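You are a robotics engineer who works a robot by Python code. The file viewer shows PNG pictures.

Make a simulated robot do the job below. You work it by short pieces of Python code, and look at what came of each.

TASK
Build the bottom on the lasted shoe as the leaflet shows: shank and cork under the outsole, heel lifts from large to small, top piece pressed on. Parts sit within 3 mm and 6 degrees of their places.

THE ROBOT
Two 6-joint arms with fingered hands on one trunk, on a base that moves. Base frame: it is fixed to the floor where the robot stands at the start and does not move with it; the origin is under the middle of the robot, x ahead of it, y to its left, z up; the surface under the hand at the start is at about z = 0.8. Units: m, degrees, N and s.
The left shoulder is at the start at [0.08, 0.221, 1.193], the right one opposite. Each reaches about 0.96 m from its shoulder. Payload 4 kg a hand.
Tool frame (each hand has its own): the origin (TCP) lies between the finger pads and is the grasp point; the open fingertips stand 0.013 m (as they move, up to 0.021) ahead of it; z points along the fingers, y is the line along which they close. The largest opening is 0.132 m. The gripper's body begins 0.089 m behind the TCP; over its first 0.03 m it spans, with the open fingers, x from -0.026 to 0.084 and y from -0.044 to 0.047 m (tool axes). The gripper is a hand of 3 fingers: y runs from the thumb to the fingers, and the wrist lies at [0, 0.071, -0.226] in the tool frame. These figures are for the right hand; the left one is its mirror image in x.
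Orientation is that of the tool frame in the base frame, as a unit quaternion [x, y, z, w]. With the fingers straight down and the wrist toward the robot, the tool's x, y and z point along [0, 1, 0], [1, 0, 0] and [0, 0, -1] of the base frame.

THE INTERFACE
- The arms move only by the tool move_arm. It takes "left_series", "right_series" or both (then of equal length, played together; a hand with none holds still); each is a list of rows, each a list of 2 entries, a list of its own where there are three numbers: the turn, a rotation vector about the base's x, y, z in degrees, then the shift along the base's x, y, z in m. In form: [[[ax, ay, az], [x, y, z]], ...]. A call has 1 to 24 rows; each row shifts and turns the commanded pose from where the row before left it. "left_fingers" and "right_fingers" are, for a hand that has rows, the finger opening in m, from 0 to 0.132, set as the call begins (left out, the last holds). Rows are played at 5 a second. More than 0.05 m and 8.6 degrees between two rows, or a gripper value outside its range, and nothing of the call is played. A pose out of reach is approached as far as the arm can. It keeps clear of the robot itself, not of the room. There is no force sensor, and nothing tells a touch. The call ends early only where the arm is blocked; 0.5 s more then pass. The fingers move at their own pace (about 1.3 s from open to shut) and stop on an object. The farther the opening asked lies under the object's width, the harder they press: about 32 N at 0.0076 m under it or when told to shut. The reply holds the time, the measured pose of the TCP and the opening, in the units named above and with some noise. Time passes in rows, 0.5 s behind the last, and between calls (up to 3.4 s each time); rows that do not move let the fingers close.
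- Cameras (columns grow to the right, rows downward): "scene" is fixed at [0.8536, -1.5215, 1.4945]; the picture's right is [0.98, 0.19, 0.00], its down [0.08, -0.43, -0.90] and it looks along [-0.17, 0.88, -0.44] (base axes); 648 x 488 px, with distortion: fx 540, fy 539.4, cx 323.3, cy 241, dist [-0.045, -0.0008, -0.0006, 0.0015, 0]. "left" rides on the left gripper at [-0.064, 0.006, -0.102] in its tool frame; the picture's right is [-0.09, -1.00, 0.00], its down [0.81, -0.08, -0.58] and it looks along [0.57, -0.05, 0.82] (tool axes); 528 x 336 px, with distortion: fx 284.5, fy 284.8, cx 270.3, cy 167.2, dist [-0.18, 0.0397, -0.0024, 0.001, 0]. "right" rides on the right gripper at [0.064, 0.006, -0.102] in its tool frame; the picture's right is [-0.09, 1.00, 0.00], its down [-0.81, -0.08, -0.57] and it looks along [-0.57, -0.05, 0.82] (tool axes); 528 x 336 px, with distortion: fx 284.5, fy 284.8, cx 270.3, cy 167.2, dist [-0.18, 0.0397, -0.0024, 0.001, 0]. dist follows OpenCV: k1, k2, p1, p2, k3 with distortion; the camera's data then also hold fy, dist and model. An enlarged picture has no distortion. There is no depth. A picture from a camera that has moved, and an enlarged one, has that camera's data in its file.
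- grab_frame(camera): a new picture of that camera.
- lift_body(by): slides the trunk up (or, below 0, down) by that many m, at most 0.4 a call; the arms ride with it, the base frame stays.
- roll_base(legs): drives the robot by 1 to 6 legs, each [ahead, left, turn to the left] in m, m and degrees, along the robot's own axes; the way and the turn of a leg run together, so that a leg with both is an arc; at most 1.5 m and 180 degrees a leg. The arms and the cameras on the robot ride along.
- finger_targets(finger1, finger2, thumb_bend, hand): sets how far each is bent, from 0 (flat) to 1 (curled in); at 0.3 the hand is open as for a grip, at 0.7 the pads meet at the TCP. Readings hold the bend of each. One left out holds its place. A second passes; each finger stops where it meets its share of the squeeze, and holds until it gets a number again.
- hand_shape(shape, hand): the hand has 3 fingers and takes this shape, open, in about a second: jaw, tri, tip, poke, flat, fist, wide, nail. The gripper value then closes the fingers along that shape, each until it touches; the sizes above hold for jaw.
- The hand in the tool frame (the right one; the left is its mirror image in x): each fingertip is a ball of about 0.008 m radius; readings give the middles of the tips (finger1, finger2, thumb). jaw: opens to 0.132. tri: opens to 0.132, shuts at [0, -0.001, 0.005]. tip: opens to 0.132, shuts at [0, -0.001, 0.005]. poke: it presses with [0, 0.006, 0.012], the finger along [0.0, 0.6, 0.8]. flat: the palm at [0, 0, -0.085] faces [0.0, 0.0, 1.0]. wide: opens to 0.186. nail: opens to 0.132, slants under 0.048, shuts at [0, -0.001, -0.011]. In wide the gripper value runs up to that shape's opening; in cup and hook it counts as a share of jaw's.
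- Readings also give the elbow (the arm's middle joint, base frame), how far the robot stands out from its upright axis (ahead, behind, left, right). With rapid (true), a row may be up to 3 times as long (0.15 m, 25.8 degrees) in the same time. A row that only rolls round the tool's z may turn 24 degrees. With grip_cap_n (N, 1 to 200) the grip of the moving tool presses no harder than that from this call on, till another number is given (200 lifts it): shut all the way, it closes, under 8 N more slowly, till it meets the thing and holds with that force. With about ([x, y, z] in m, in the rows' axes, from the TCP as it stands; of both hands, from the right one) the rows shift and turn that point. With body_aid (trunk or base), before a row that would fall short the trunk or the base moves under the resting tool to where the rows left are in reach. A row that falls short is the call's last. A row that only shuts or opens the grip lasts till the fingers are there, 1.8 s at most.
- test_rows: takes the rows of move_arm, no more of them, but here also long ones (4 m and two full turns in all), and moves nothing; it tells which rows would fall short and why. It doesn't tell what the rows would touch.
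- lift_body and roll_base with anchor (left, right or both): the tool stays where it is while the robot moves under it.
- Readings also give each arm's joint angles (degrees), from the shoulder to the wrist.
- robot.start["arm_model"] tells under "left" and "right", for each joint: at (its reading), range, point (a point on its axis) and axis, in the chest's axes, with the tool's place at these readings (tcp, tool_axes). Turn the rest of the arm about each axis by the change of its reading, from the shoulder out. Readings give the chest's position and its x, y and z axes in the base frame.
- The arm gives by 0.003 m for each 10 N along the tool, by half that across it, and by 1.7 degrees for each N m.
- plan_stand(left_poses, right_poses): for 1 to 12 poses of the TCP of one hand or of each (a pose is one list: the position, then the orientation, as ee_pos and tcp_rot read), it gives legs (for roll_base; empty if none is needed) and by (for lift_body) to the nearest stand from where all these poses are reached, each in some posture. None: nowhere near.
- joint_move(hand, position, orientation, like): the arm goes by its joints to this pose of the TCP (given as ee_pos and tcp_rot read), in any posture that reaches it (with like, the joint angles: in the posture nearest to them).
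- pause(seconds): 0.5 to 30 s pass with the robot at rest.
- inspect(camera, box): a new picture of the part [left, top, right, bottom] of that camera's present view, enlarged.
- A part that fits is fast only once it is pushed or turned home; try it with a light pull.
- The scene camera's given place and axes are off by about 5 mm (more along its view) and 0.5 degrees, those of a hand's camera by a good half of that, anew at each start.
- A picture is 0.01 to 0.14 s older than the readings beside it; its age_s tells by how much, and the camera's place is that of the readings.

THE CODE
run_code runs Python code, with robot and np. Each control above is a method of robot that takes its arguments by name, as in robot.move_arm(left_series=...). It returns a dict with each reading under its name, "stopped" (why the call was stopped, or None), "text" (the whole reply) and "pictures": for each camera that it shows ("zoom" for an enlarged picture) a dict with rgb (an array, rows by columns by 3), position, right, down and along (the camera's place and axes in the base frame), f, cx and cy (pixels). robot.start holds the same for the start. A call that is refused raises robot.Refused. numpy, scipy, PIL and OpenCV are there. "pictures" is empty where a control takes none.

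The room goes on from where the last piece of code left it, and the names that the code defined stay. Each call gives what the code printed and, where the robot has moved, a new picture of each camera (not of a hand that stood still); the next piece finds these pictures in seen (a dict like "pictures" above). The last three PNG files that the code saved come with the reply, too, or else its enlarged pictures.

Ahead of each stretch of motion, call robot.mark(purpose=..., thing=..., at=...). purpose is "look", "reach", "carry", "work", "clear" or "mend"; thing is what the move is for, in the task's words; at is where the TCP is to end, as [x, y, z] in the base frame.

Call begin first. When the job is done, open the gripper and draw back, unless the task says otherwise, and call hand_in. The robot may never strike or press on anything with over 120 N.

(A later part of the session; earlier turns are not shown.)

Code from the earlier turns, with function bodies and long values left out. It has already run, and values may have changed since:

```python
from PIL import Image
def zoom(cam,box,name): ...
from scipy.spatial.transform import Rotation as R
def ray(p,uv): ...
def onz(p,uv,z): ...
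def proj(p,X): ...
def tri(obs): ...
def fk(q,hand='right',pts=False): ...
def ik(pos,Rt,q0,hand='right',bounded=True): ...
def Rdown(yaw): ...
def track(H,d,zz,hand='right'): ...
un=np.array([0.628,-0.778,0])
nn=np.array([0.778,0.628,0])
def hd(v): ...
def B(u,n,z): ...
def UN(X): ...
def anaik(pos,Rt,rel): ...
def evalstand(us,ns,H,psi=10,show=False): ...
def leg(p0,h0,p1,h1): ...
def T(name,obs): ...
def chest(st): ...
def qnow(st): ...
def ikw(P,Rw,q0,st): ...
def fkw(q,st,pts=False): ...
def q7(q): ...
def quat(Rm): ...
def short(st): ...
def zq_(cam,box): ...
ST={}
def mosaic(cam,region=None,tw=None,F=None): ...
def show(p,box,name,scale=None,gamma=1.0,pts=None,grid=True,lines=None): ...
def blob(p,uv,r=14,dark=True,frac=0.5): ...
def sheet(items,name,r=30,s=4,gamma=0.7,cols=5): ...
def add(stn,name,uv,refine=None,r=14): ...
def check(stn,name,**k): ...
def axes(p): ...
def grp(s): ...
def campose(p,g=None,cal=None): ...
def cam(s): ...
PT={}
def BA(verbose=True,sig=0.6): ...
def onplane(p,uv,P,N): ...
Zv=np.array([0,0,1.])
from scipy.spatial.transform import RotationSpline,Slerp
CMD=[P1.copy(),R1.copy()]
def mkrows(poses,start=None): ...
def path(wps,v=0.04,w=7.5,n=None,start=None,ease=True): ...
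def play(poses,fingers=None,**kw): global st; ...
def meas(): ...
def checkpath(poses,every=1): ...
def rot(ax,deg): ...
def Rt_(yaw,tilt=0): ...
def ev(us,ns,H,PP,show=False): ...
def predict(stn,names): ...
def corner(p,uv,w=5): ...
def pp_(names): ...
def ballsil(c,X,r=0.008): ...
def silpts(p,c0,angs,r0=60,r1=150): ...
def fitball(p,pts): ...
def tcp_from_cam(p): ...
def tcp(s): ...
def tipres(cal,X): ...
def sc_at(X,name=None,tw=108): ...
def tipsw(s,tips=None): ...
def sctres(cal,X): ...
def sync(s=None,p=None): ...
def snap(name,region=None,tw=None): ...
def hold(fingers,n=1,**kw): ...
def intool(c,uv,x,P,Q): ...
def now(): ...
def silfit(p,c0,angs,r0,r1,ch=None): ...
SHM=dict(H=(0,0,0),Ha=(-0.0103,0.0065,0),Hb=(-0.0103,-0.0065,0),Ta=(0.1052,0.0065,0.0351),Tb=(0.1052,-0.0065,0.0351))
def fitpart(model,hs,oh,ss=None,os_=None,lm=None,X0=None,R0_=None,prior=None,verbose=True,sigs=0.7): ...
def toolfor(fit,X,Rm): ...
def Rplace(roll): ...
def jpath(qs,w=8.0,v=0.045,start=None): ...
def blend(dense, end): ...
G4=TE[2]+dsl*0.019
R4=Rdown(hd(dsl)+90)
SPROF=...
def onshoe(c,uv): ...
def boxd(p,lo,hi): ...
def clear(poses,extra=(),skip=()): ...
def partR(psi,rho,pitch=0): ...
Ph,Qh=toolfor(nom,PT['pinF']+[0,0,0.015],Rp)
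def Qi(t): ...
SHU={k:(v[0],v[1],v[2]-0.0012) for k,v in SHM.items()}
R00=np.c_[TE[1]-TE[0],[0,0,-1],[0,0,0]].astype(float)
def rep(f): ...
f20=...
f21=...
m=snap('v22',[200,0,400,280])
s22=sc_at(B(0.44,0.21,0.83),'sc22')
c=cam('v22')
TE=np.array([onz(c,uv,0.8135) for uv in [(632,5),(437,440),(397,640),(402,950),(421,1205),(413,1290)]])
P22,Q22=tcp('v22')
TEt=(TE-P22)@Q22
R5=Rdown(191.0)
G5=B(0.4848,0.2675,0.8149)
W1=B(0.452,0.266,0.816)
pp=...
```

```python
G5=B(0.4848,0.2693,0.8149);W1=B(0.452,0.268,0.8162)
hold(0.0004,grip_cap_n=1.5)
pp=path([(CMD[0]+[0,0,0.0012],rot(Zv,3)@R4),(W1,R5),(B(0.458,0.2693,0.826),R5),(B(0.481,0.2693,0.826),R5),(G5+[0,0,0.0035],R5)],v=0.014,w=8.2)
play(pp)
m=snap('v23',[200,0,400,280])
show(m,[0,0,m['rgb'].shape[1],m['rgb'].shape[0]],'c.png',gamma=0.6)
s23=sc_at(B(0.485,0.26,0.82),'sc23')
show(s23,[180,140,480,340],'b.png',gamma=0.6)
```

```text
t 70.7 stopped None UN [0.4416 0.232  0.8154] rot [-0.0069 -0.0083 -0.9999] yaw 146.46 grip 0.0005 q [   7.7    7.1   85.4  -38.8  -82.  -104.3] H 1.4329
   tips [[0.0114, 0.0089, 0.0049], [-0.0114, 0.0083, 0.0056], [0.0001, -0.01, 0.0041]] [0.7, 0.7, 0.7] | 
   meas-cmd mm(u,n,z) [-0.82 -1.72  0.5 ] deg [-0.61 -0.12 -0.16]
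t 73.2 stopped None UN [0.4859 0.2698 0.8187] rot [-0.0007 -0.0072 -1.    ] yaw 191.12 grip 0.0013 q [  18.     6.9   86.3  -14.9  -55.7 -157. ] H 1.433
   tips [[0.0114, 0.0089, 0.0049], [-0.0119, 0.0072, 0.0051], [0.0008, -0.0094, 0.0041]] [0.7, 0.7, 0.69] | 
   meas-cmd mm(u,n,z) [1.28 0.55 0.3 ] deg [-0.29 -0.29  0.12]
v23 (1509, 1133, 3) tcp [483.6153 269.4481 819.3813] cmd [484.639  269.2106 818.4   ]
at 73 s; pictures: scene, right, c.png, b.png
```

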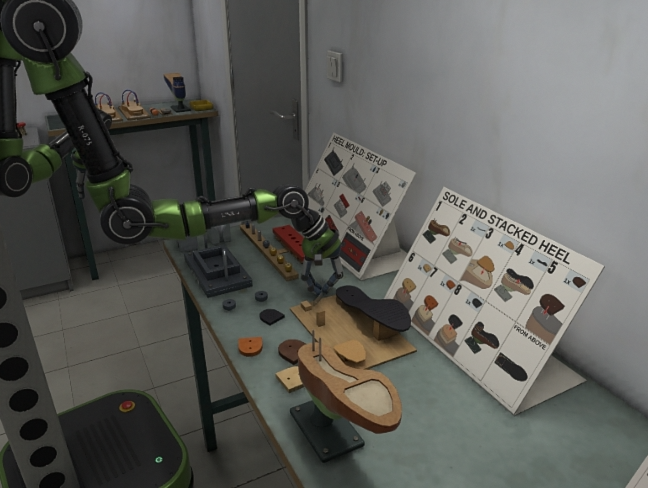

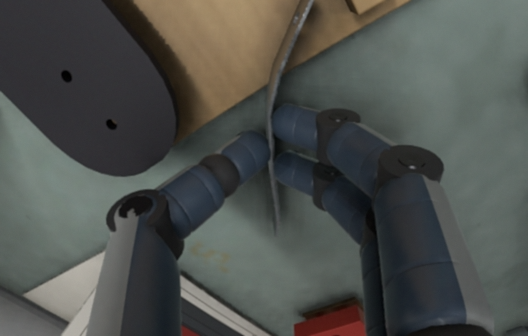

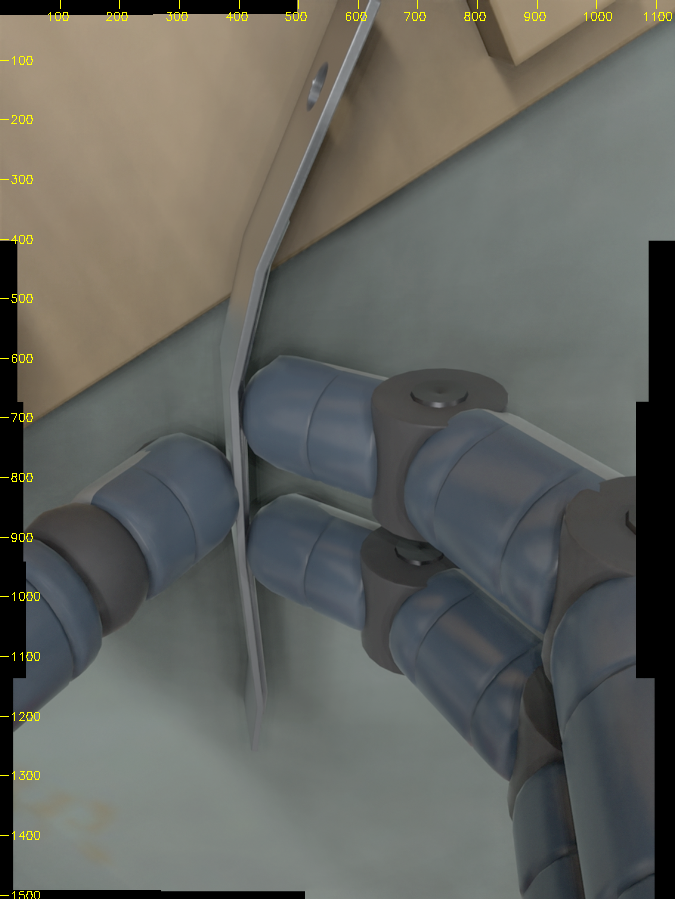

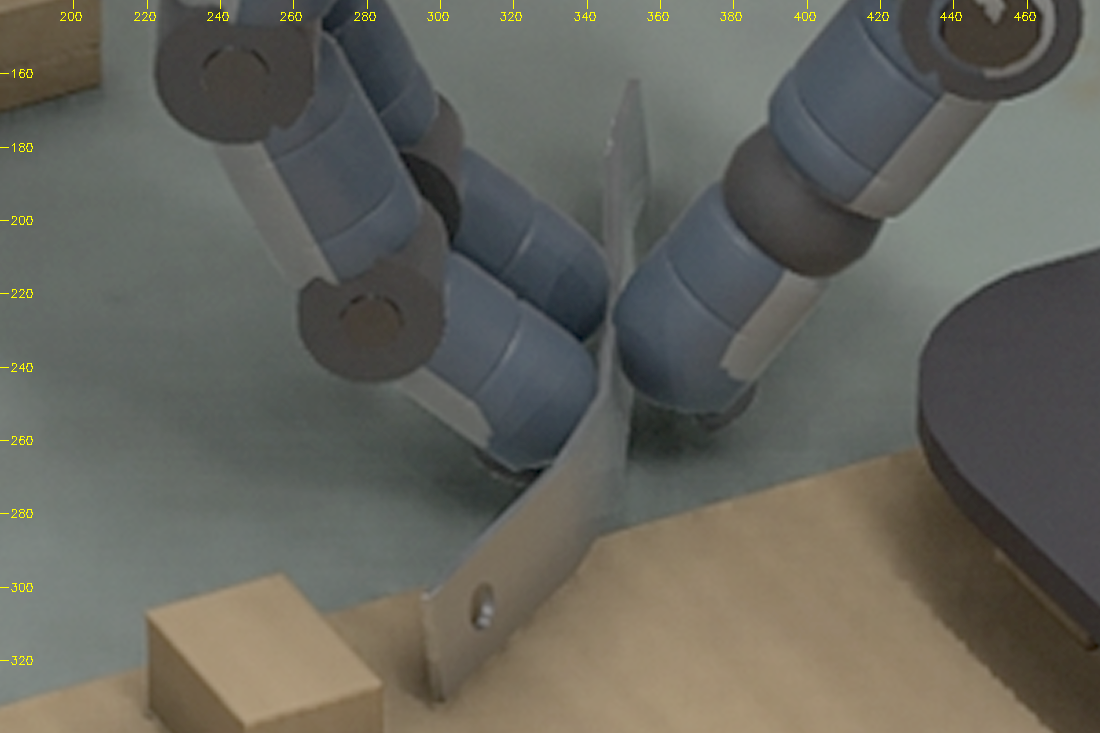

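```python
hold(0.0037)
play([(CMD[0]-[0,0,0.0018],R5),(CMD[0]-[0,0,0.0034],R5)])
hold(0.0004,grip_cap_n=2)
m=snap('v24',[200,0,400,280])
show(m,[300,0,750,1350],'c.png',gamma=0.6,scale=0.8)
s24=sc_at(B(0.485,0.26,0.82),'sc24')
show(s24,[250,140,420,350],'b.png',gamma=0.6)
```

```text
t 73.8 stopped None UN [0.4839 0.2695 0.8173] rot [-0.0023 -0.0059 -1.    ] yaw 191.12 grip 0.0029 q [  18.     6.9   86.2  -14.9  -55.6 -156.9] H 1.4329
   tips [[0.0114, 0.0089, 0.0049], [-0.0116, 0.0084, 0.0044], [-0.0007, -0.0095, 0.0033]] [0.69, 0.7, 0.69] | 
   meas-cmd mm(u,n,z) [-0.76  0.26 -1.1 ] deg [-0.31 -0.18  0.12]
t 74.5 stopped None UN [0.484  0.2698 0.8155] rot [-0.0007 -0.0072 -1.    ] yaw 191.12 grip 0.0033 q [  17.9    6.9   85.8  -15.1  -55.2 -156.7] H 1.433
   tips [[0.0123, 0.01, 0.0049], [-0.0116, 0.0084, 0.0044], [-0.0007, -0.0095, 0.0033]] [0.69, 0.7, 0.69] | 
   meas-cmd mm(u,n,z) [-0.65  0.56  0.5 ] deg [-0.29 -0.29  0.12]
t 75.2 stopped None UN [0.4841 0.2697 0.8154] rot [-0.0007 -0.0072 -1.    ] yaw 191.12 grip 0.0 q [  17.9    6.9   85.7  -15.1  -55.2 -156.7] H 1.4329
   tips [[0.0119, 0.0074, 0.0051], [-0.0119, 0.0062, 0.0056], [-0.0004, -0.0093, 0.0032]] [0.7, 0.7, 0.7] | 
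   meas-cmd mm(u,n,z) [-0.57  0.5   0.4 ] deg [-0.29 -0.29  0.12]
v24 (1509, 1133, 3) tcp [483.6182 269.7857 814.6833] cmd [484.639  269.2106 815.    ]
at 75 s; pictures: scene, right, c.png, b.png
```

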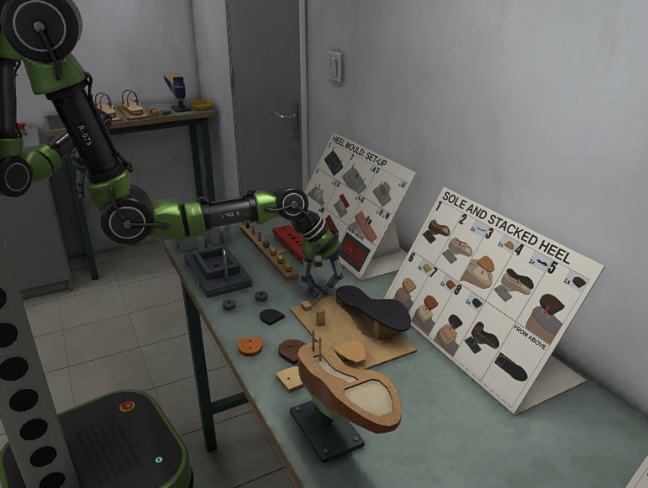

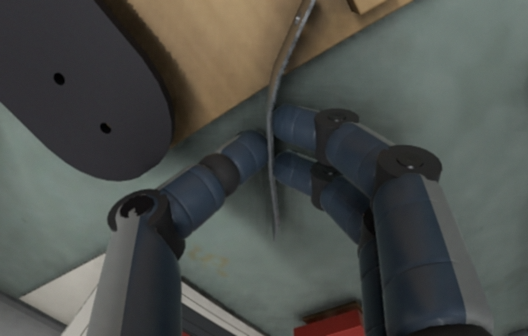

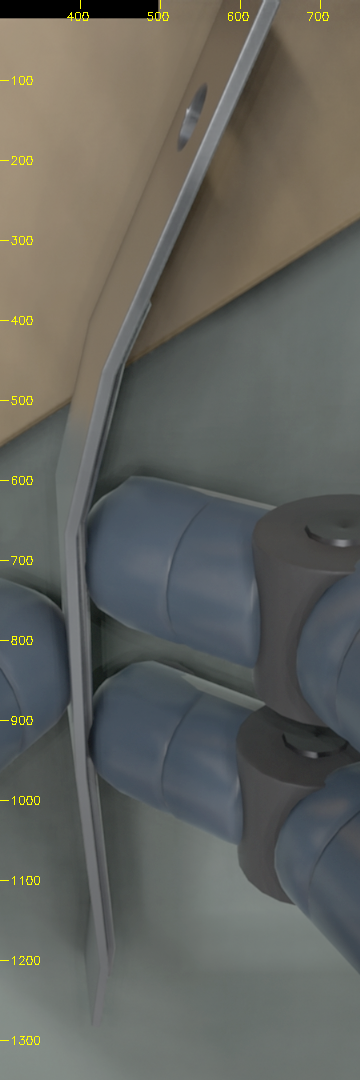

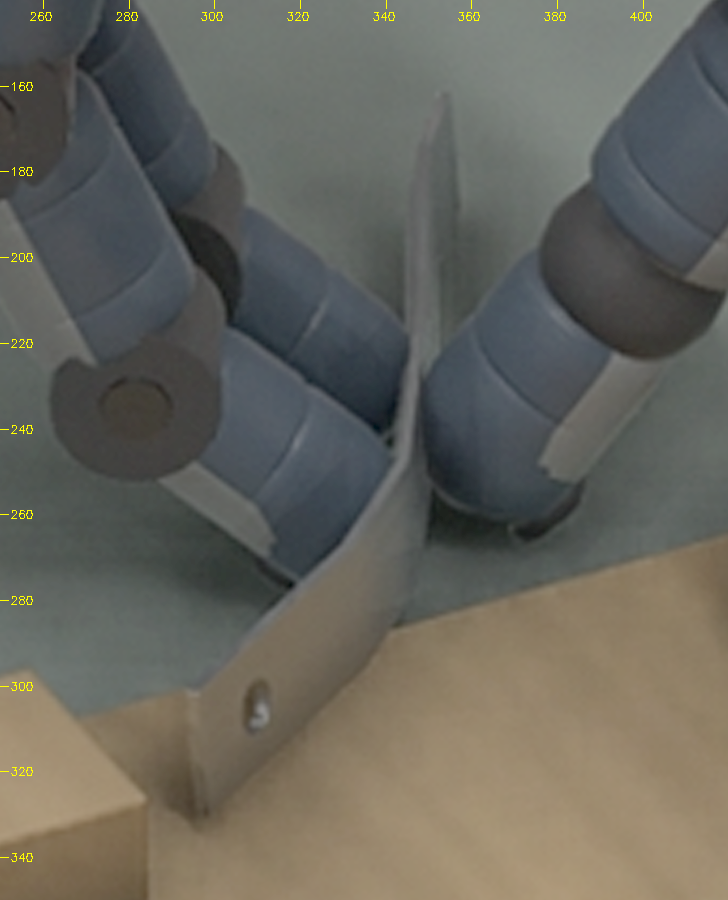

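```python
R01=rot(Zv,45)@R00
f24=fitpart(SHU,'v24',dict(H=(540,145),Tb=(420,1280)),'sc24',dict(Hb=(295.5,301),Ha=(298,330.5),H=(310,304.7),Tb=(354,161.5)),X0=B(0.524,0.233,0.811),R0_=R01);rep(f24)
robot.mark(purpose='carry',thing='shank',at=(Ph-[0,0,0.035]).tolist())
play([(CMD[0]+[0,0,0.005],R5),(CMD[0]+[0,0,0.016],R5)])
m=snap('v25',[200,0,400,280])
a=show(ST['v24'],[300,0,700,1350],None,gamma=0.6,scale=0.75);b=show(m,[300,0,700,1350],None,gamma=0.6,scale=0.75)
Image.fromarray(np.hstack([a,b])).save('c.png')
s25=sc_at(B(0.485,0.26,0.82),'sc25')
show(s25,[250,110,420,320],'b.png',gamma=0.6)
```

```text
part [522.6  233.5  812.87] +- [0.2  0.64 0.46] rot(roll u,pitch n,yaw) [-53.31 -98.65  92.15] +- [1.61 0.11 0.5 ]
tcp [483.82 270.44 814.92] corr [0.64 0.25 0.24] [ 0.   -0.   -0.04] res {'hH': [0.2, 0.0], 'hTb': [-0.4, 0.1], 'sHb': [0.5, 0.2], 'sHa': [0.3, 0.3], 'sH': [-0.6, -0.5], 'sTb': [-0.5, 0.1]}
 part axes in tool [[-0.886, -0.462, 0.033], [0.069, -0.062, 0.996], [-0.458, 0.885, 0.086]]
   f1 centre in part frame [38.8  1.  11.3]
   f2 centre in part frame [60.1 -0.6 22.3]
   th centre in part frame [56.1 -0.9  3.9]
t 76.2 stopped None UN [0.4837 0.2704 0.8314] rot [-0.0023 -0.0059 -1.    ] yaw 191.12 grip 0.0 q [  17.9    6.8   88.3  -14.7  -57.6 -157.5] H 1.433
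   tips [[0.0118, 0.0086, 0.0055], [-0.0119, 0.0062, 0.0056], [-0.0004, -0.0093, 0.0032]] [0.7, 0.7, 0.7] | 
   meas-cmd mm(u,n,z) [-0.92  1.17  0.4 ] deg [-0.31 -0.18  0.12]
v25 (1509, 1133, 3) tcp [484.4537 270.2069 829.4205] cmd [484.639  269.2106 831.    ]
at 76 s; pictures: scene, right, c.png, b.png
```

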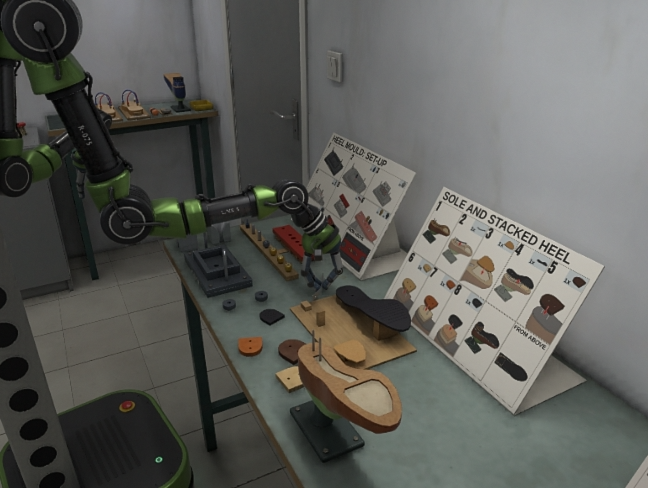

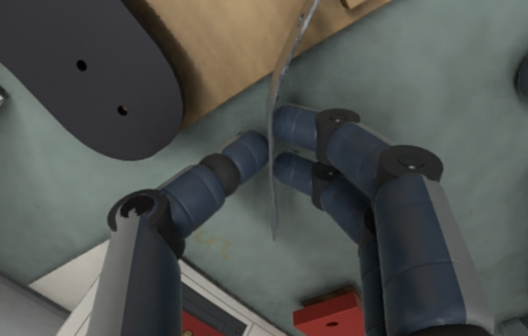

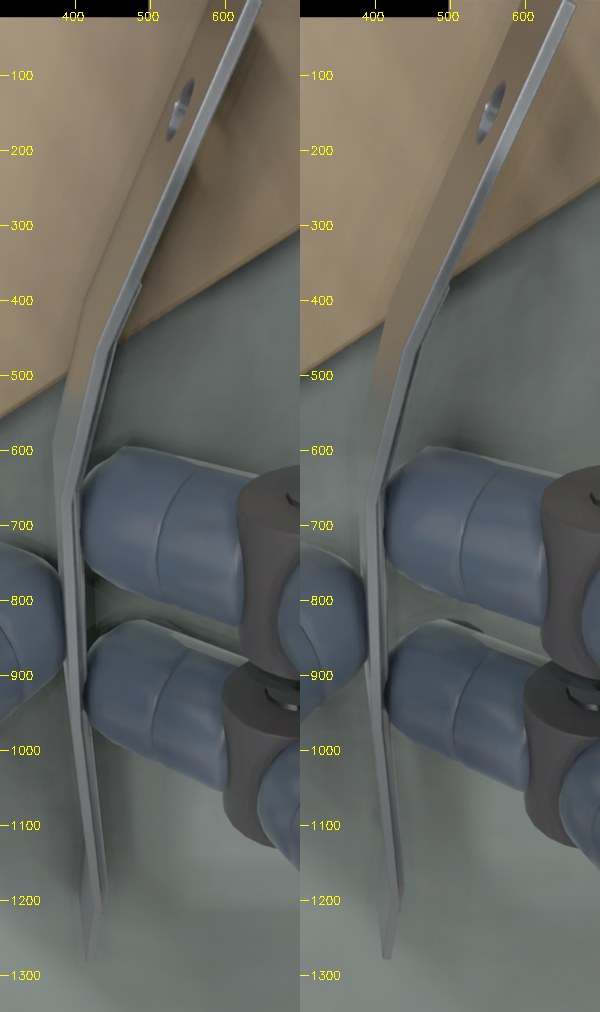

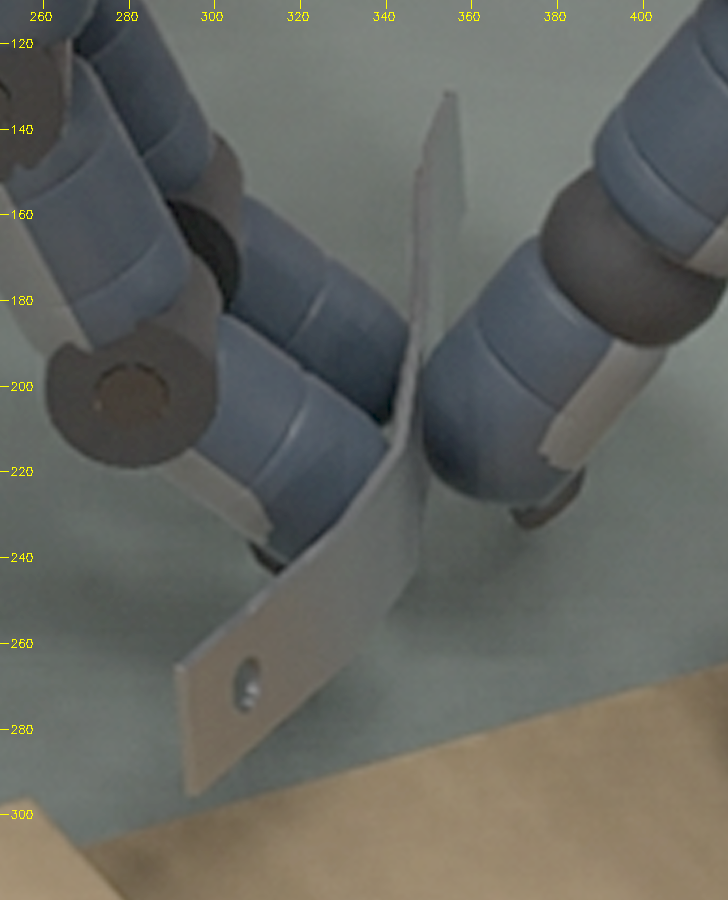

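```python
f25=fitpart(SHU,'v25',dict(H=(556,149),Tb=(416,1277)),'sc25',dict(Hb=(291,265),Ha=(294,296),H=(307.5,269.7),Tb=(356,131),Ta=(359,160)),X0=B(0.524,0.233,0.827),R0_=R01);rep(f25)
Rp=partR(25,10);Ph,Qh=toolfor(f25,PT['pinF']+[0,0,0.015],Rp);print(UN(Ph),Qh.T@np.c_[un,nn,Zv])
sl_=Slerp([0,1],R.from_matrix([R5,Qh]));print('turn',np.degrees((R.from_matrix(Qh@R5.T)).magnitude()))
wps=[(B(0.49,0.255,0.885),Qi(0.18)),(B(0.57,0.19,0.97),Qi(0.55)),(B(0.70,0.11,1.035),Qi(0.9)),(Ph-0.06*un+[0,0,0.03],Qh),(Ph,Qh)]
pc=path(wps,v=0.04,w=8.2);print(len(pc));checkpath(pc,2)
ex=[(tuple(f25['Xt']+f25['Rt']@np.array(p)),0.007) for p in [(-0.006,0,0),(0.03,0,0.002),(0.1,0,0.033)]]
print(clear(pc,ex))
print(robot.test_rows(right_series=mkrows(pc))['text'])
```

```text
part [522.19 232.58 828.88] +- [0.19 0.63 0.45] rot(roll u,pitch n,yaw) [ -55.17 -100.62   89.33] +- [1.13 0.1  0.34]
tcp [484.17 270.37 830.14] corr [-0.05  0.32  0.72] [ 0.   -0.   -0.15] res {'hH': [1.4, 0.1], 'hTb': [-1.0, 0.1], 'sHb': [0.8, 0.7], 'sHa': [1.6, -0.2], 'sH': [-1.1, -0.5], 'sTb': [-0.8, 0.5], 'sTa': [-0.6, -0.3]}
 part axes in tool [[-0.879, -0.475, 0.029], [0.088, -0.104, 0.991], [-0.468, 0.874, 0.133]]
   f1 centre in part frame [38.9  1.5 11.1]
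   f2 centre in part frame [60.  -0.7 22.3]
   th centre in part frame [56.3 -0.1  3.8]
[0.8985 0.0505 1.0069] [[-0.7914  0.3829 -0.4762]
 [-0.4078  0.2492  0.8784]
 [ 0.455   0.8894 -0.041 ]]
turn 158.98625272110982
25
0 [0.484  0.2676 0.8398] [  19.    6.   91.  -14.  -58. -154.] err 0.0 margin 17.7
2 [0.4862 0.2592 0.8704] [  22.    1.  100.  -11.  -59. -144.] err 0.0 margin 28.5
4 [0.495  0.2506 0.8972] [  26.   -3.  106.   -9.  -58. -132.] err 0.0 margin 39.5
6 [0.5128 0.2361 0.9215] [  32.   -7.  112.   -6.  -56. -122.] err 0.0 margin 34.8
8 [0.5369 0.2165 0.944 ] [  38.  -12.  117.   -2.  -54. -113.] err 0.0 margin 30.2
10 [0.5637 0.1949 0.9652] [  45.  -16.  120.    2.  -51. -104.] err 0.0 margin 26.8
12 [0.5917 0.1738 0.9874] [ 51. -19. 123.   5. -49. -94.] err 0.0 margin 24.2
14 [0.6253 0.1525 1.0111] [ 57. -21. 125.   8. -49. -84.] err 0.0 margin 22.2
16 [0.6655 0.1293 1.0293] [ 63. -21. 125.  11. -50. -73.] err 0.0 margin 21.6
18 [0.7145 0.1019 1.0354] [ 70. -20. 124.  15. -51. -66.] err 0.0 margin 23.4
20 [0.7878 0.0674 1.0366] [ 81. -13. 118.  23. -55. -69.] err 0.0 margin 26.3
22 [0.8601 0.0479 1.0312] [ 86.  -4. 108.  26. -57. -69.] err 0.0 margin 20.9
24 [0.8985 0.0505 1.0069] [ 87.   1.  98.  28. -53. -72.] err 0.0 margin 20.0
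{'bench': (0.024, 0, (0.012, 0.008, 0.005)), 'heel': (0.042, 24, (0, -0.023, -0.02)), 'waist': (0.025, 24, (0, -0.023, -0.02)), 'fore': (0.013, 24, (0, -0.023, -0.02)), 'pins': (0.007, 24, (np.float64(0.05656407035904537), np.float64(0.01845247366072102), np.float64(0.0013100361165907601))), 'post': (0.064, 0, (np.float64(0.05656407035904537), np.float64(0.01845247366072102), np.float64(0.0013100361165907601))), 'sole': (-0.007, 0, (0, -0.023, -0.02)), 'pegs': (0.061, 0, (np.float64(-0.05208692753039297), np.float64(-0.0031118745835134014), np.float64(0.00872215743444903))), 'mould': (0.113, 2, (-0.012, 0.04, -0.038))}
Traceback (most recent call last):
  File "code70", line 9, in <module>
    print(robot.test_rows(right_series=mkrows(pc))['text'])
          ~~~~~~~~~~~~~~~^^^^^^^^^^^^^^^^^^^^^^^^^
Refused: the rows must be a list of 1 to 24 entries
at 76 s; pictures: none, as the robot has not moved
```

```python
pc=path(wps,v=0.045,w=8.4,n=24);print(len(pc))
if len(pc)>24:
    wps[-2]=(Ph-0.05*un+[0,0,0.024],Qh);pc=path(wps,v=0.049,w=8.45,n=24);print(len(pc))
play(pc)
m=snap('v26',[170,0,400,280])
show(m,[0,0,m['rgb'].shape[1],m['rgb'].shape[0]],'c.png',gamma=0.7)
s26=sc_at(B(0.89,0.055,0.99),'sc26')
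show(s26,[0,0,648,488],'b.png',gamma=0.6)
```

```text
24
t 82.0 stopped None UN [0.8979 0.05   1.0069] rot [ 0.9766  0.21   -0.0456] yaw 97.33 grip 0.0 q [ 87.3   1.5  98.4  28.5 -54.  -72.7] H 1.432
   tips [[0.0118, 0.0086, 0.0055], [-0.0119, 0.0062, 0.0056], [-0.0004, -0.0093, 0.0032]] [0.7, 0.7, 0.7] | 
   meas-cmd mm(u,n,z) [-0.58 -0.53  0.01] deg [-0.25  0.1   0.32]
v26 (1509, 1304, 3) tcp [ 898.6533   49.9939 1005.4725] cmd [ 898.5014   50.5393 1006.8944]
at 82 s; pictures: scene, right, c.png, b.png
```

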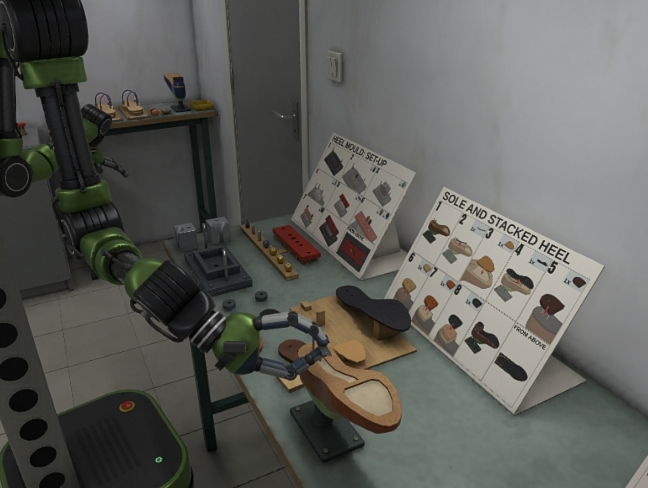

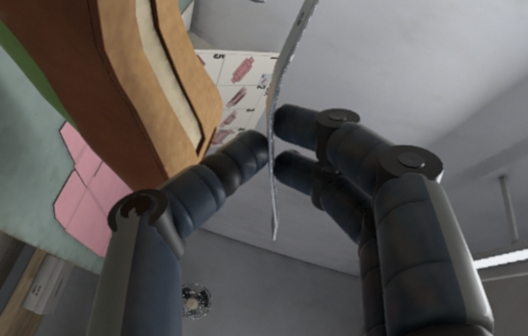

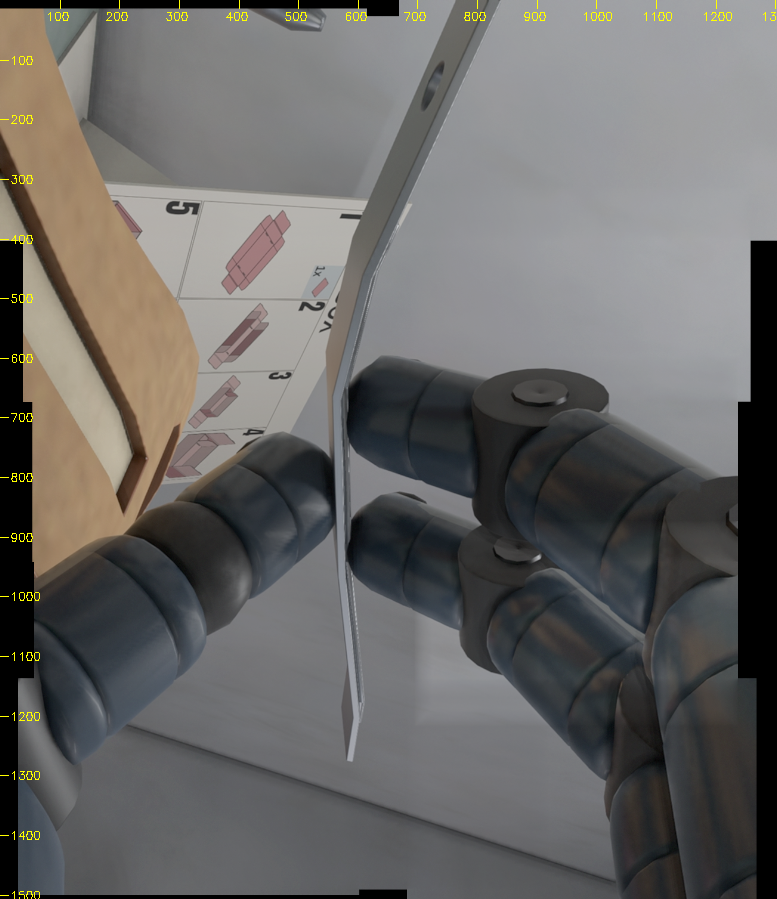

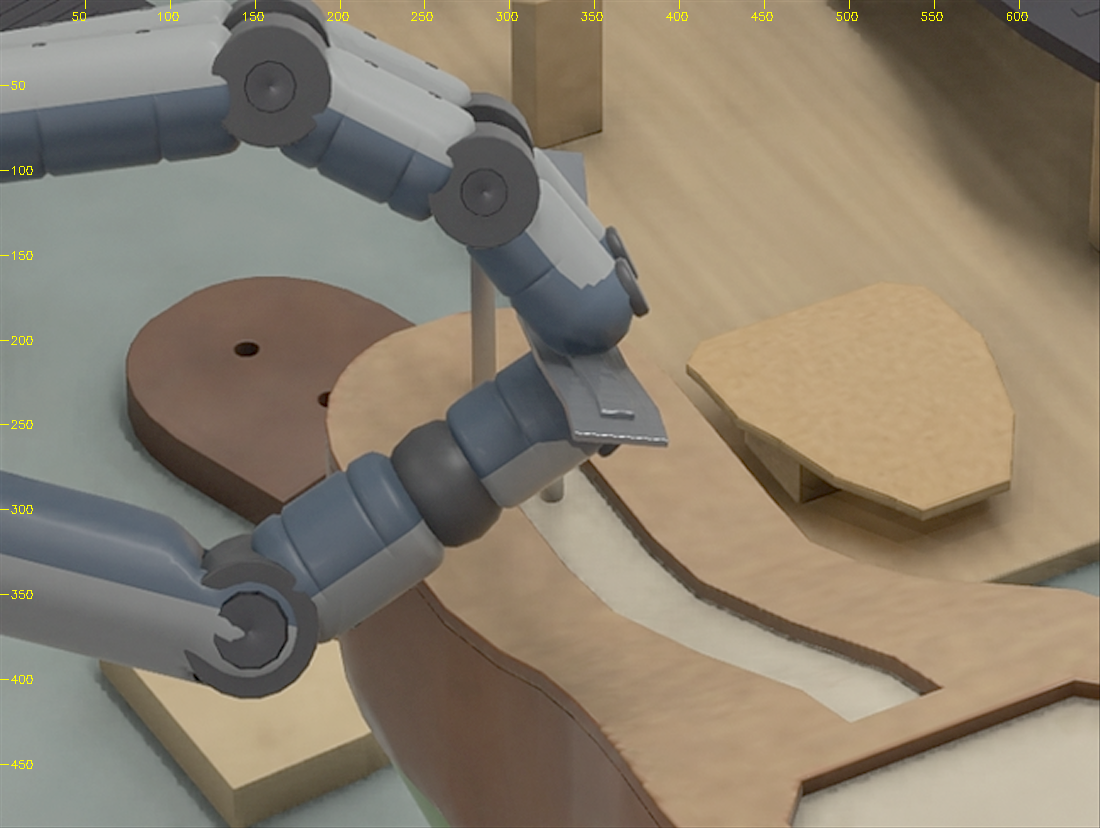

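```python
c=cam('v26');pr={n:proj(c,PT[n])[0] for n in('pinF','slTa','slTb')};print(pr)
o=dict(H=(725.5,144),Tb=(585,1275))
os_=dict(Ha=(343.3,90),Tb=(338,255.5),Ta=(392.5,258))
sheet([(n,ST['v26'],uv) for n,uv in list(o.items())+list(pr.items())]+[(n,ST['sc26'],uv) for n,uv in os_.items()],'a.png',r=45,s=3,cols=4)
```

```text
{'pinF': array([559.1072,  53.5633]), 'slTa': array([258.7329, 777.0797]), 'slTb': array([218.2464, 874.8504])}
at 82 s; pictures: a.png
```

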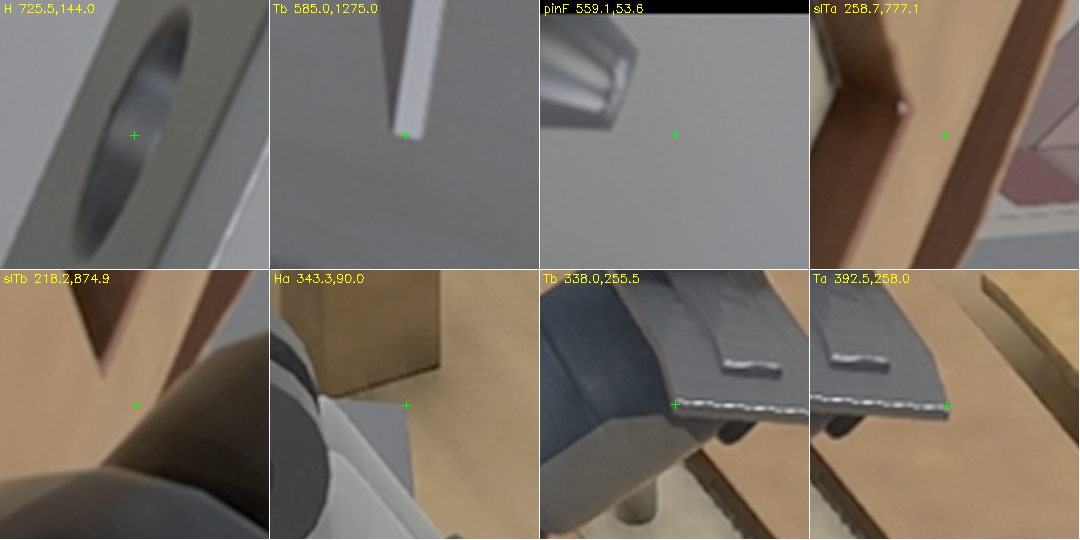

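```python
lm=dict(pinF=(540.8,38.6),slTa=(247.7,768.8),slTb=(207.9,865.9))
for n,uv in lm.items(): add('v26',n,uv)
SIGP=0.0006
sd=BA();pp_(['pinR','pinF','slTa','slTb','tanF','bdC'])
SH2=dict(SHM);SH2.update({'u'+k:v for k,v in SHU.items()})
f26=fitpart(SH2,'v26',dict(uH=(724.7,143.5),uTb=(581.3,1274.3),Tb=(590,1275.5)),'sc26',dict(Ha=(343.3,89.7),Tb=(338.3,254),Ta=(392.7,258)),lm=lm,X0=PT['pinF']+[0,0,0.015],R0_=Rp);rep(f26)
Hm=f26['X']+f26['R']@[0,0,-0.0006];print('hole - pin (u,n,z) mm',(Hm-PT['pinF'])@np.c_[un,nn,Zv]*1000)
```

```text
cost 43.3 n 180
mount [-0.62 -0.47  0.53  0.02 -0.05 -0.07] +- [0.28 0.29 0.35 0.07 0.07 0.08]
scene [ 1.97 -3.2  -3.18 -0.51  0.01  0.12] +- [1.07 1.18 1.39 0.07 0.06 0.09]
  v0 [-0.01 -0.23  0.07 -0.09 -0.01 -0.05]
  v1 [-0.21  0.35 -0.06  0.13  0.07  0.02]
  v2 [ 0.44 -0.17 -0.19  0.02  0.02 -0.07]
  v26 [-0.36 -0.1   0.81 -0.02 -0.03 -0.02]
  v3 [ 0.1  -0.4  -0.35 -0.   -0.03  0.12]
  v4 [ 0.06  0.17 -0.07  0.05 -0.09 -0.04]
  v5 [ 0.38  0.07 -0.35 -0.02 -0.07  0.04]
  v7 [-0.    0.19 -0.45 -0.01  0.07  0.03]
  v8 [-0.44  0.1   0.62  0.01  0.06 -0.01]
   sc0 36 rms 0.47 worst topB 0.9
   sc8 4 rms 0.3 worst s2Ha 0.5
   v0 6 rms 0.28 worst topB 0.4
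   v1a 4 rms 0.4 worst slTb 0.7
   v1b 3 rms 0.44 worst tanA 0.5
   v2 38 rms 0.51 worst shHa 1.3
   v26 3 rms 0.29 worst slTb 0.4
   v3 26 rms 0.46 worst shHb 0.8
   v4 10 rms 0.49 worst shH 1.3
   v5 4 rms 0.53 worst bdC 0.7
   v7 16 rms 0.32 worst brA 0.6
   v8 4 rms 0.28 worst bdC 0.5
pinR [828.3  75.7 980.5] [0.3 0.3 0.5]
pinF [852.2  75.5 980.6] [0.3 0.3 0.4]
slTa [959.6  82.6 974.6] [0.4 0.4 0.5]
slTb [959.5  67.2 974.7] [0.4 0.4 0.5]
tanF [734.1  68.8 810. ] [0.4 0.3 0.5]
bdC [507.5 174.8 804.8] [0.4 0.4 0.6]
part [852.31  74.62 995.07] +- [0.18 0.11 0.13] rot(roll u,pitch n,yaw) [ -7.45   1.46 -23.84] +- [0.81 0.08 0.27]
tcp [ 898.51   49.68 1006.32] corr [-0.33 -0.08  0.84] [-0.03  0.01 -0.02] res {'huH': [0.5, 0.1], 'huTb': [-0.4, -0.6], 'hTb': [0.7, 0.3], 'lpinF': [-0.4, -0.1], 'lslTa': [0.2, -0.0], 'lslTb': [-0.3, 0.4], 'sHa': [0.0, 0.3], 'sTb': [-0.9, 0.3], 'sTa': [0.7, -0.0]}
 part axes in tool [[-0.878, -0.477, 0.043], [0.079, -0.055, 0.995], [-0.472, 0.877, 0.085]]
   f1 centre in part frame [38.9  0.9 11.2]
   f2 centre in part frame [60.  -1.  22.5]
   th centre in part frame [56.3 -1.2  4. ]
hole - pin (u,n,z) mm [ 0.0524 -0.98   13.9026]
at 82 s; pictures: none, as the robot has not moved
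```

```python
s26=cam('sc26');P,Q=f26['P'],f26['Q']
print('thumb IP',intool(s26,(258,283),0,P,Q),'knuckle',intool(s26,(148,372),-0.011,P,Q),'nail',intool(s26,(357,266),-0.004,P,Q))
SPROF[:,1]-=0.0005
uu,nn_=np.meshgrid(np.arange(0.8,1.0,0.001),np.arange(0.02,0.13,0.001))
lo_=np.interp(uu,[0.8,0.83,0.845,0.885,0.9,0.915,0.931,0.945,0.97],[0.07,0.047,0.046,0.047,0.0467,0.0442,0.0405,0.0375,0.03])
mk=(nn_>lo_)&(nn_<0.105)
SURF=B(0,0,0)+uu[mk][:,None]*un+nn_[mk][:,None]*nn+np.interp(uu[mk],SPROF[:,0],SPROF[:,1])[:,None]*Zv
TH=[((0,-0.0093,0.0032),0.009),((0.004,-0.013,0.0128),0.0015),((-0.004,-0.013,0.0128),0.0015),((0.004,-0.019,0.006),0.0015),((-0.004,-0.019,0.006),0.0015),((0,-0.0135,-0.004),0.0093),((0,-0.018,-0.011),0.0093),((0,-0.0225,-0.0185),0.0102),((0,-0.03,-0.032),0.0105)]
def thumbgap(P,Q): return min(np.linalg.norm(SURF-(P+Q@np.array(t)),axis=1).min()-r for t,r in TH)
for dz in (0.02,0.03,0.035,0.04,0.045): print(dz,round(thumbgap(P+0.001*nn-[0,0,dz],Q)*1000,1),'hole z',Hm[2]-dz)
corr=PT['pinF']-Hm;corr[2]=0
C=CMD[0].copy();Qc=CMD[1]
play([(C+corr+[0,0,-0.006],Qc),(C+corr+[0,0,-0.011],Qc),(C+corr+[0,0,-0.015],Qc),(C+corr+[0,0,-0.021],Qc)])
m=snap('v27',[200,0,360,260])
show(m,[0,0,m['rgb'].shape[1],m['rgb'].shape[0]],'c.png',gamma=0.7)
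s27=sc_at(B(0.89,0.055,0.97),'sc27')
show(s27,[100,0,648,488],'b.png',gamma=0.6)
```

```text
thumb IP [  0.     -20.8767 -14.0835] knuckle [-11.     -40.9848 -40.2822] nail [ -4.     -15.4408  10.0567]
0.02 13.7 hole z 0.9744745811904147
0.03 5.4 hole z 0.9644745811904147
0.035 0.9 hole z 0.9594745811904147
0.04 -3.0 hole z 0.9544745811904147
0.045 -5.9 hole z 0.9494745811904147
t 83.3 stopped None UN [0.8983 0.0505 0.9859] rot [ 0.9764  0.2112 -0.0451] yaw 97.47 grip 0.0 q [ 87.1   1.3  95.2  29.7 -50.9 -74.5] H 1.432
   tips [[0.0127, 0.0097, 0.0054], [-0.0115, 0.0056, 0.0047], [-0.0004, -0.0093, 0.0032]] [0.69, 0.71, 0.7] | 
   meas-cmd mm(u,n,z) [-0.15 -1.05  0.01] deg [-0.25  0.02  0.39]
v27 (1368, 901, 3) tcp [897.1935  49.6592 985.8948] cmd [898.449   51.5193 985.8944]
at 83 s; pictures: scene, right, c.png, b.png
```

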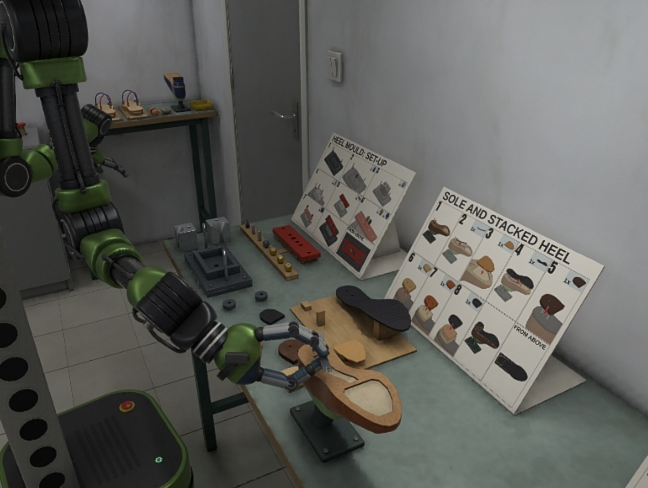

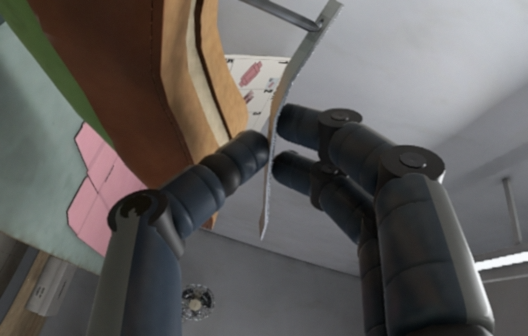

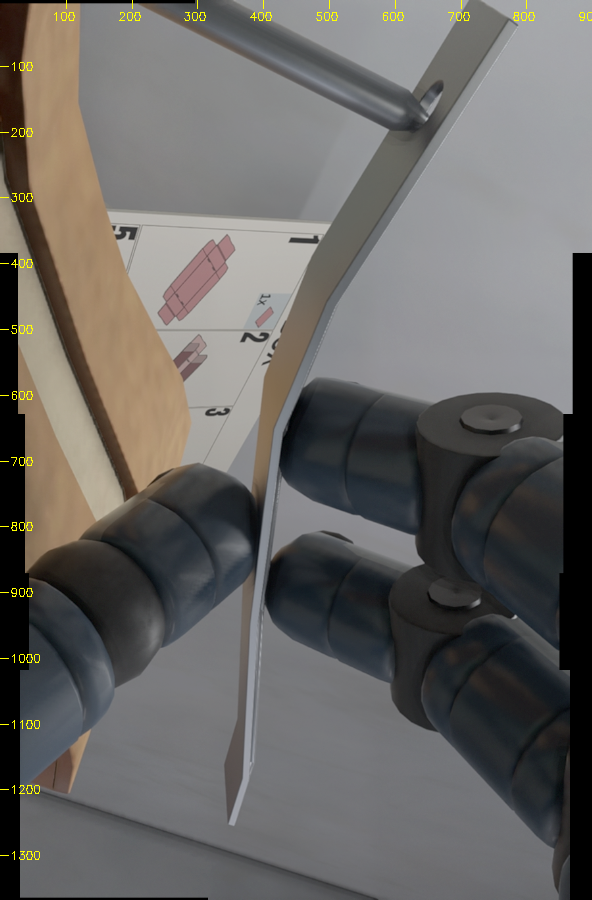

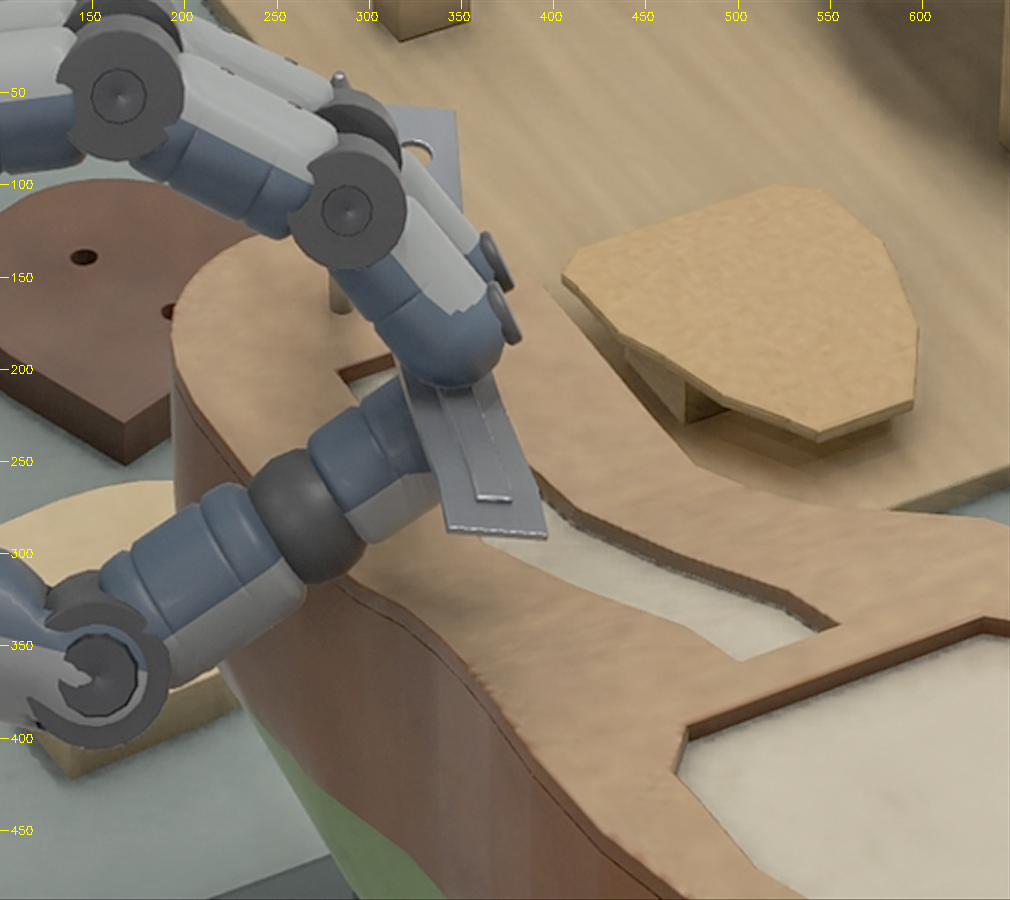

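```python
show(ST['v27'],[540,0,820,260],'a.png',gamma=0.7)
sheet([('Tb',ST['v27'],(350,1253)),('Ha',ST['sc27'],(347,60)),('Tb',ST['sc27'],(343,286)),('Ta',ST['sc27'],(395.5,290)),('H',ST['sc27'],(323,83))],'b.png',r=30,s=4,cols=5)
```

```text
at 83 s; pictures: a.png, b.png
```

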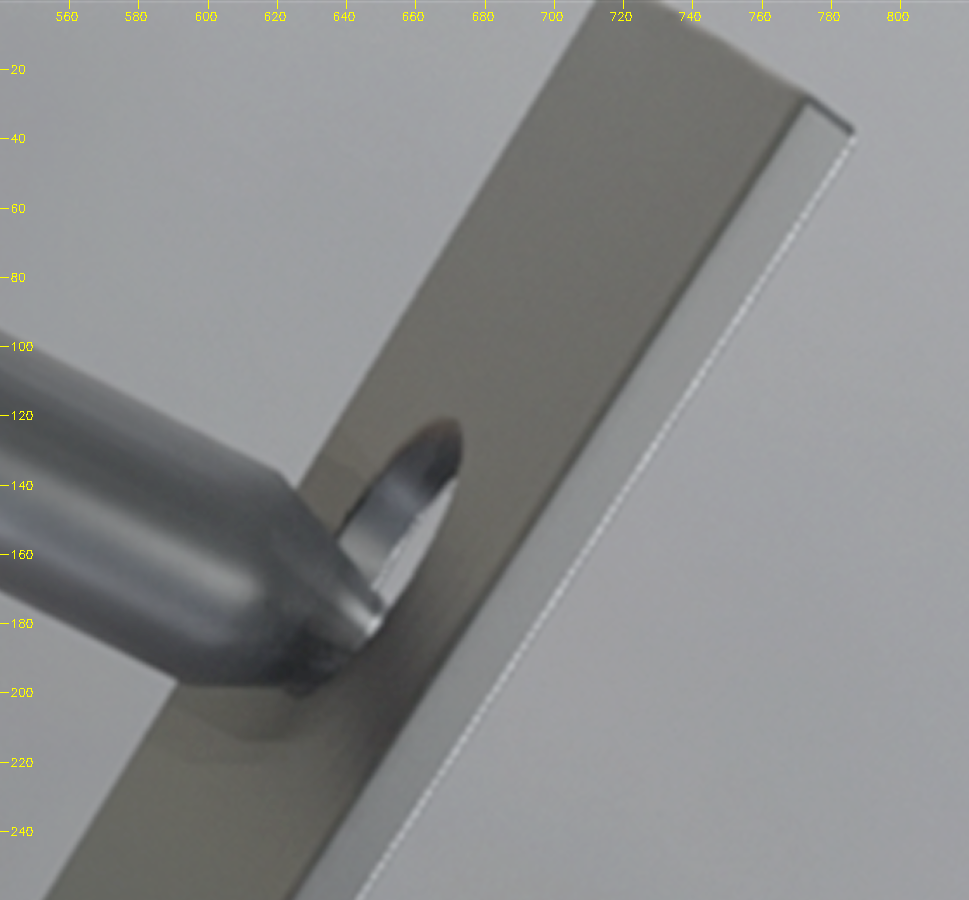

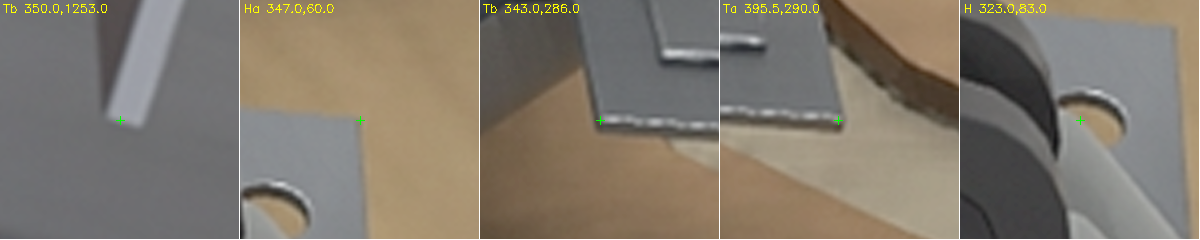

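```python
def addaxis(p,X,L=0.045): return proj(p,np.array([X,X-[0,0,L]]))
f27=fitpart(SH2,'v27',dict(uH=(648.3,160.8),uTb=(346.3,1252.2),Tb=(355.5,1255),uHb=(773,27),Hb=(787.5,38.5)),'sc27',dict(Ha=(347,60),Tb=(342.7,285.7),Ta=(396.3,289)),lm=dict(pinF=(652,187)),X0=PT['pinF'],R0_=Rp);rep(f27)
Hm=f27['X']+f27['R']@[0,0,-0.0006];print('hole - pin (u,n,z) mm',(Hm-PT['pinF'])@np.c_[un,nn,Zv]*1000)
show(ST['v27'],[200,0,820,260],'a.png',gamma=0.7,lines=[addaxis(f27['cam'],PT['pinF'])])
```

```text
part [851.32  76.2  980.97] +- [0.17 0.1  0.11] rot(roll u,pitch n,yaw) [ -5.88   8.25 -23.42] +- [0.68 0.07 0.2 ]
tcp [897.63  50.83 985.53] corr [ 1.19  0.4  -0.37] [-0.2  -0.05  0.01] res {'huH': [0.6, 1.8], 'huTb': [0.5, -0.1], 'hTb': [0.7, -0.1], 'huHb': [-0.8, -1.2], 'hHb': [0.3, -1.0], 'lpinF': [-2.0, 0.3], 'sHa': [-0.1, -0.0], 'sTb': [-0.8, 0.9], 'sTa': [0.7, 0.4]}
 part axes in tool [[-0.813, -0.58, 0.046], [0.09, -0.046, 0.995], [-0.575, 0.813, 0.089]]
   f1 centre in part frame [38.4  0.9  9.1]
   f2 centre in part frame [57.9 -1.2 22.9]
   th centre in part frame [56.4 -1.5  4.1]
hole - pin (u,n,z) mm [-1.0068  0.6373 -0.1888]
at 83 s; pictures: a.png
```

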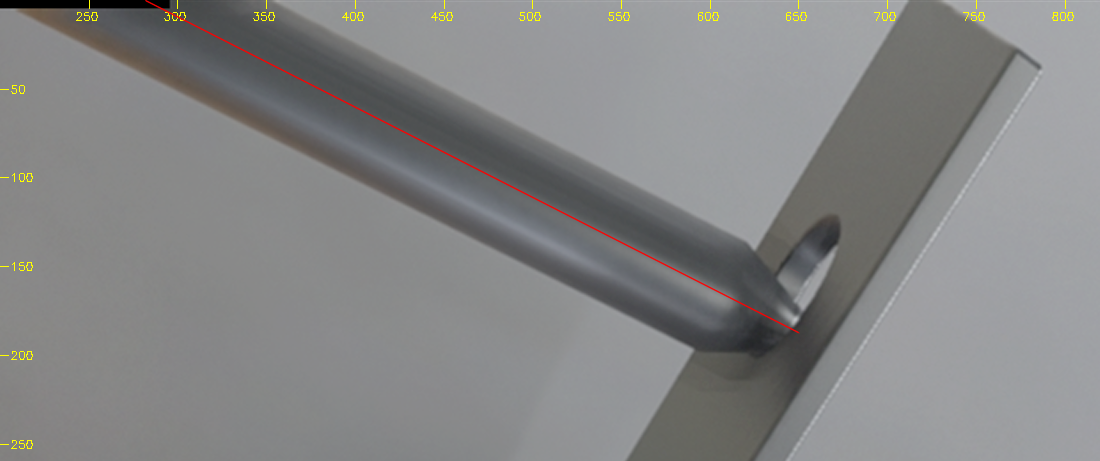

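```python
def about(pose,X,dX,dR):
    P,Q=pose;return X+dX+dR@(P-X),dR@Q
def cmdrel(fit,X,steps):
    # move the real point X (seen in fit) by the given shifts and turns, in terms of the commanded pose
    Xc=CMD[0]+(X-fit['P']);return [about(CMD,Xc,np.array(d),r) for d,r in steps]
ny=f27['R'][:,1].copy();ny[2]=0;ny/=np.linalg.norm(ny)
c0=0.0013*un-0.0006*nn
play(cmdrel(f27,Hm,[(c0,np.eye(3)),(c0,np.eye(3)),(c0-[0,0,0.002],rot(ny,-2)),(c0-[0,0,0.005],rot(ny,-5))]))
m=snap('v28',[200,0,400,260])
show(m,[0,0,m['rgb'].shape[1],m['rgb'].shape[0]],'c.png',gamma=0.7)
s28=sc_at(B(0.89,0.055,0.97),'sc28')
show(s28,[200,0,548,388],'b.png',gamma=0.6)
```

```text
t 84.5 stopped None UN [0.898  0.0502 0.9854] rot [ 0.9771  0.2082 -0.0432] yaw 98.28 grip 0.0 q [ 86.7   0.6  95.3  28.6 -47.  -77.4] H 1.432
   tips [[0.0119, 0.0097, 0.0051], [-0.0121, 0.0071, 0.0052], [-0.0004, -0.0093, 0.0032]] [0.69, 0.7, 0.7] | 
   meas-cmd mm(u,n,z) [-1.11 -1.02 -0.07] deg [-0.35  0.29  0.4 ]
v28 (1398, 1133, 3) tcp [897.7178  49.83   985.3323] cmd [899.1536  51.1782 985.4652]
at 84 s; pictures: scene, right, c.png, b.png
```

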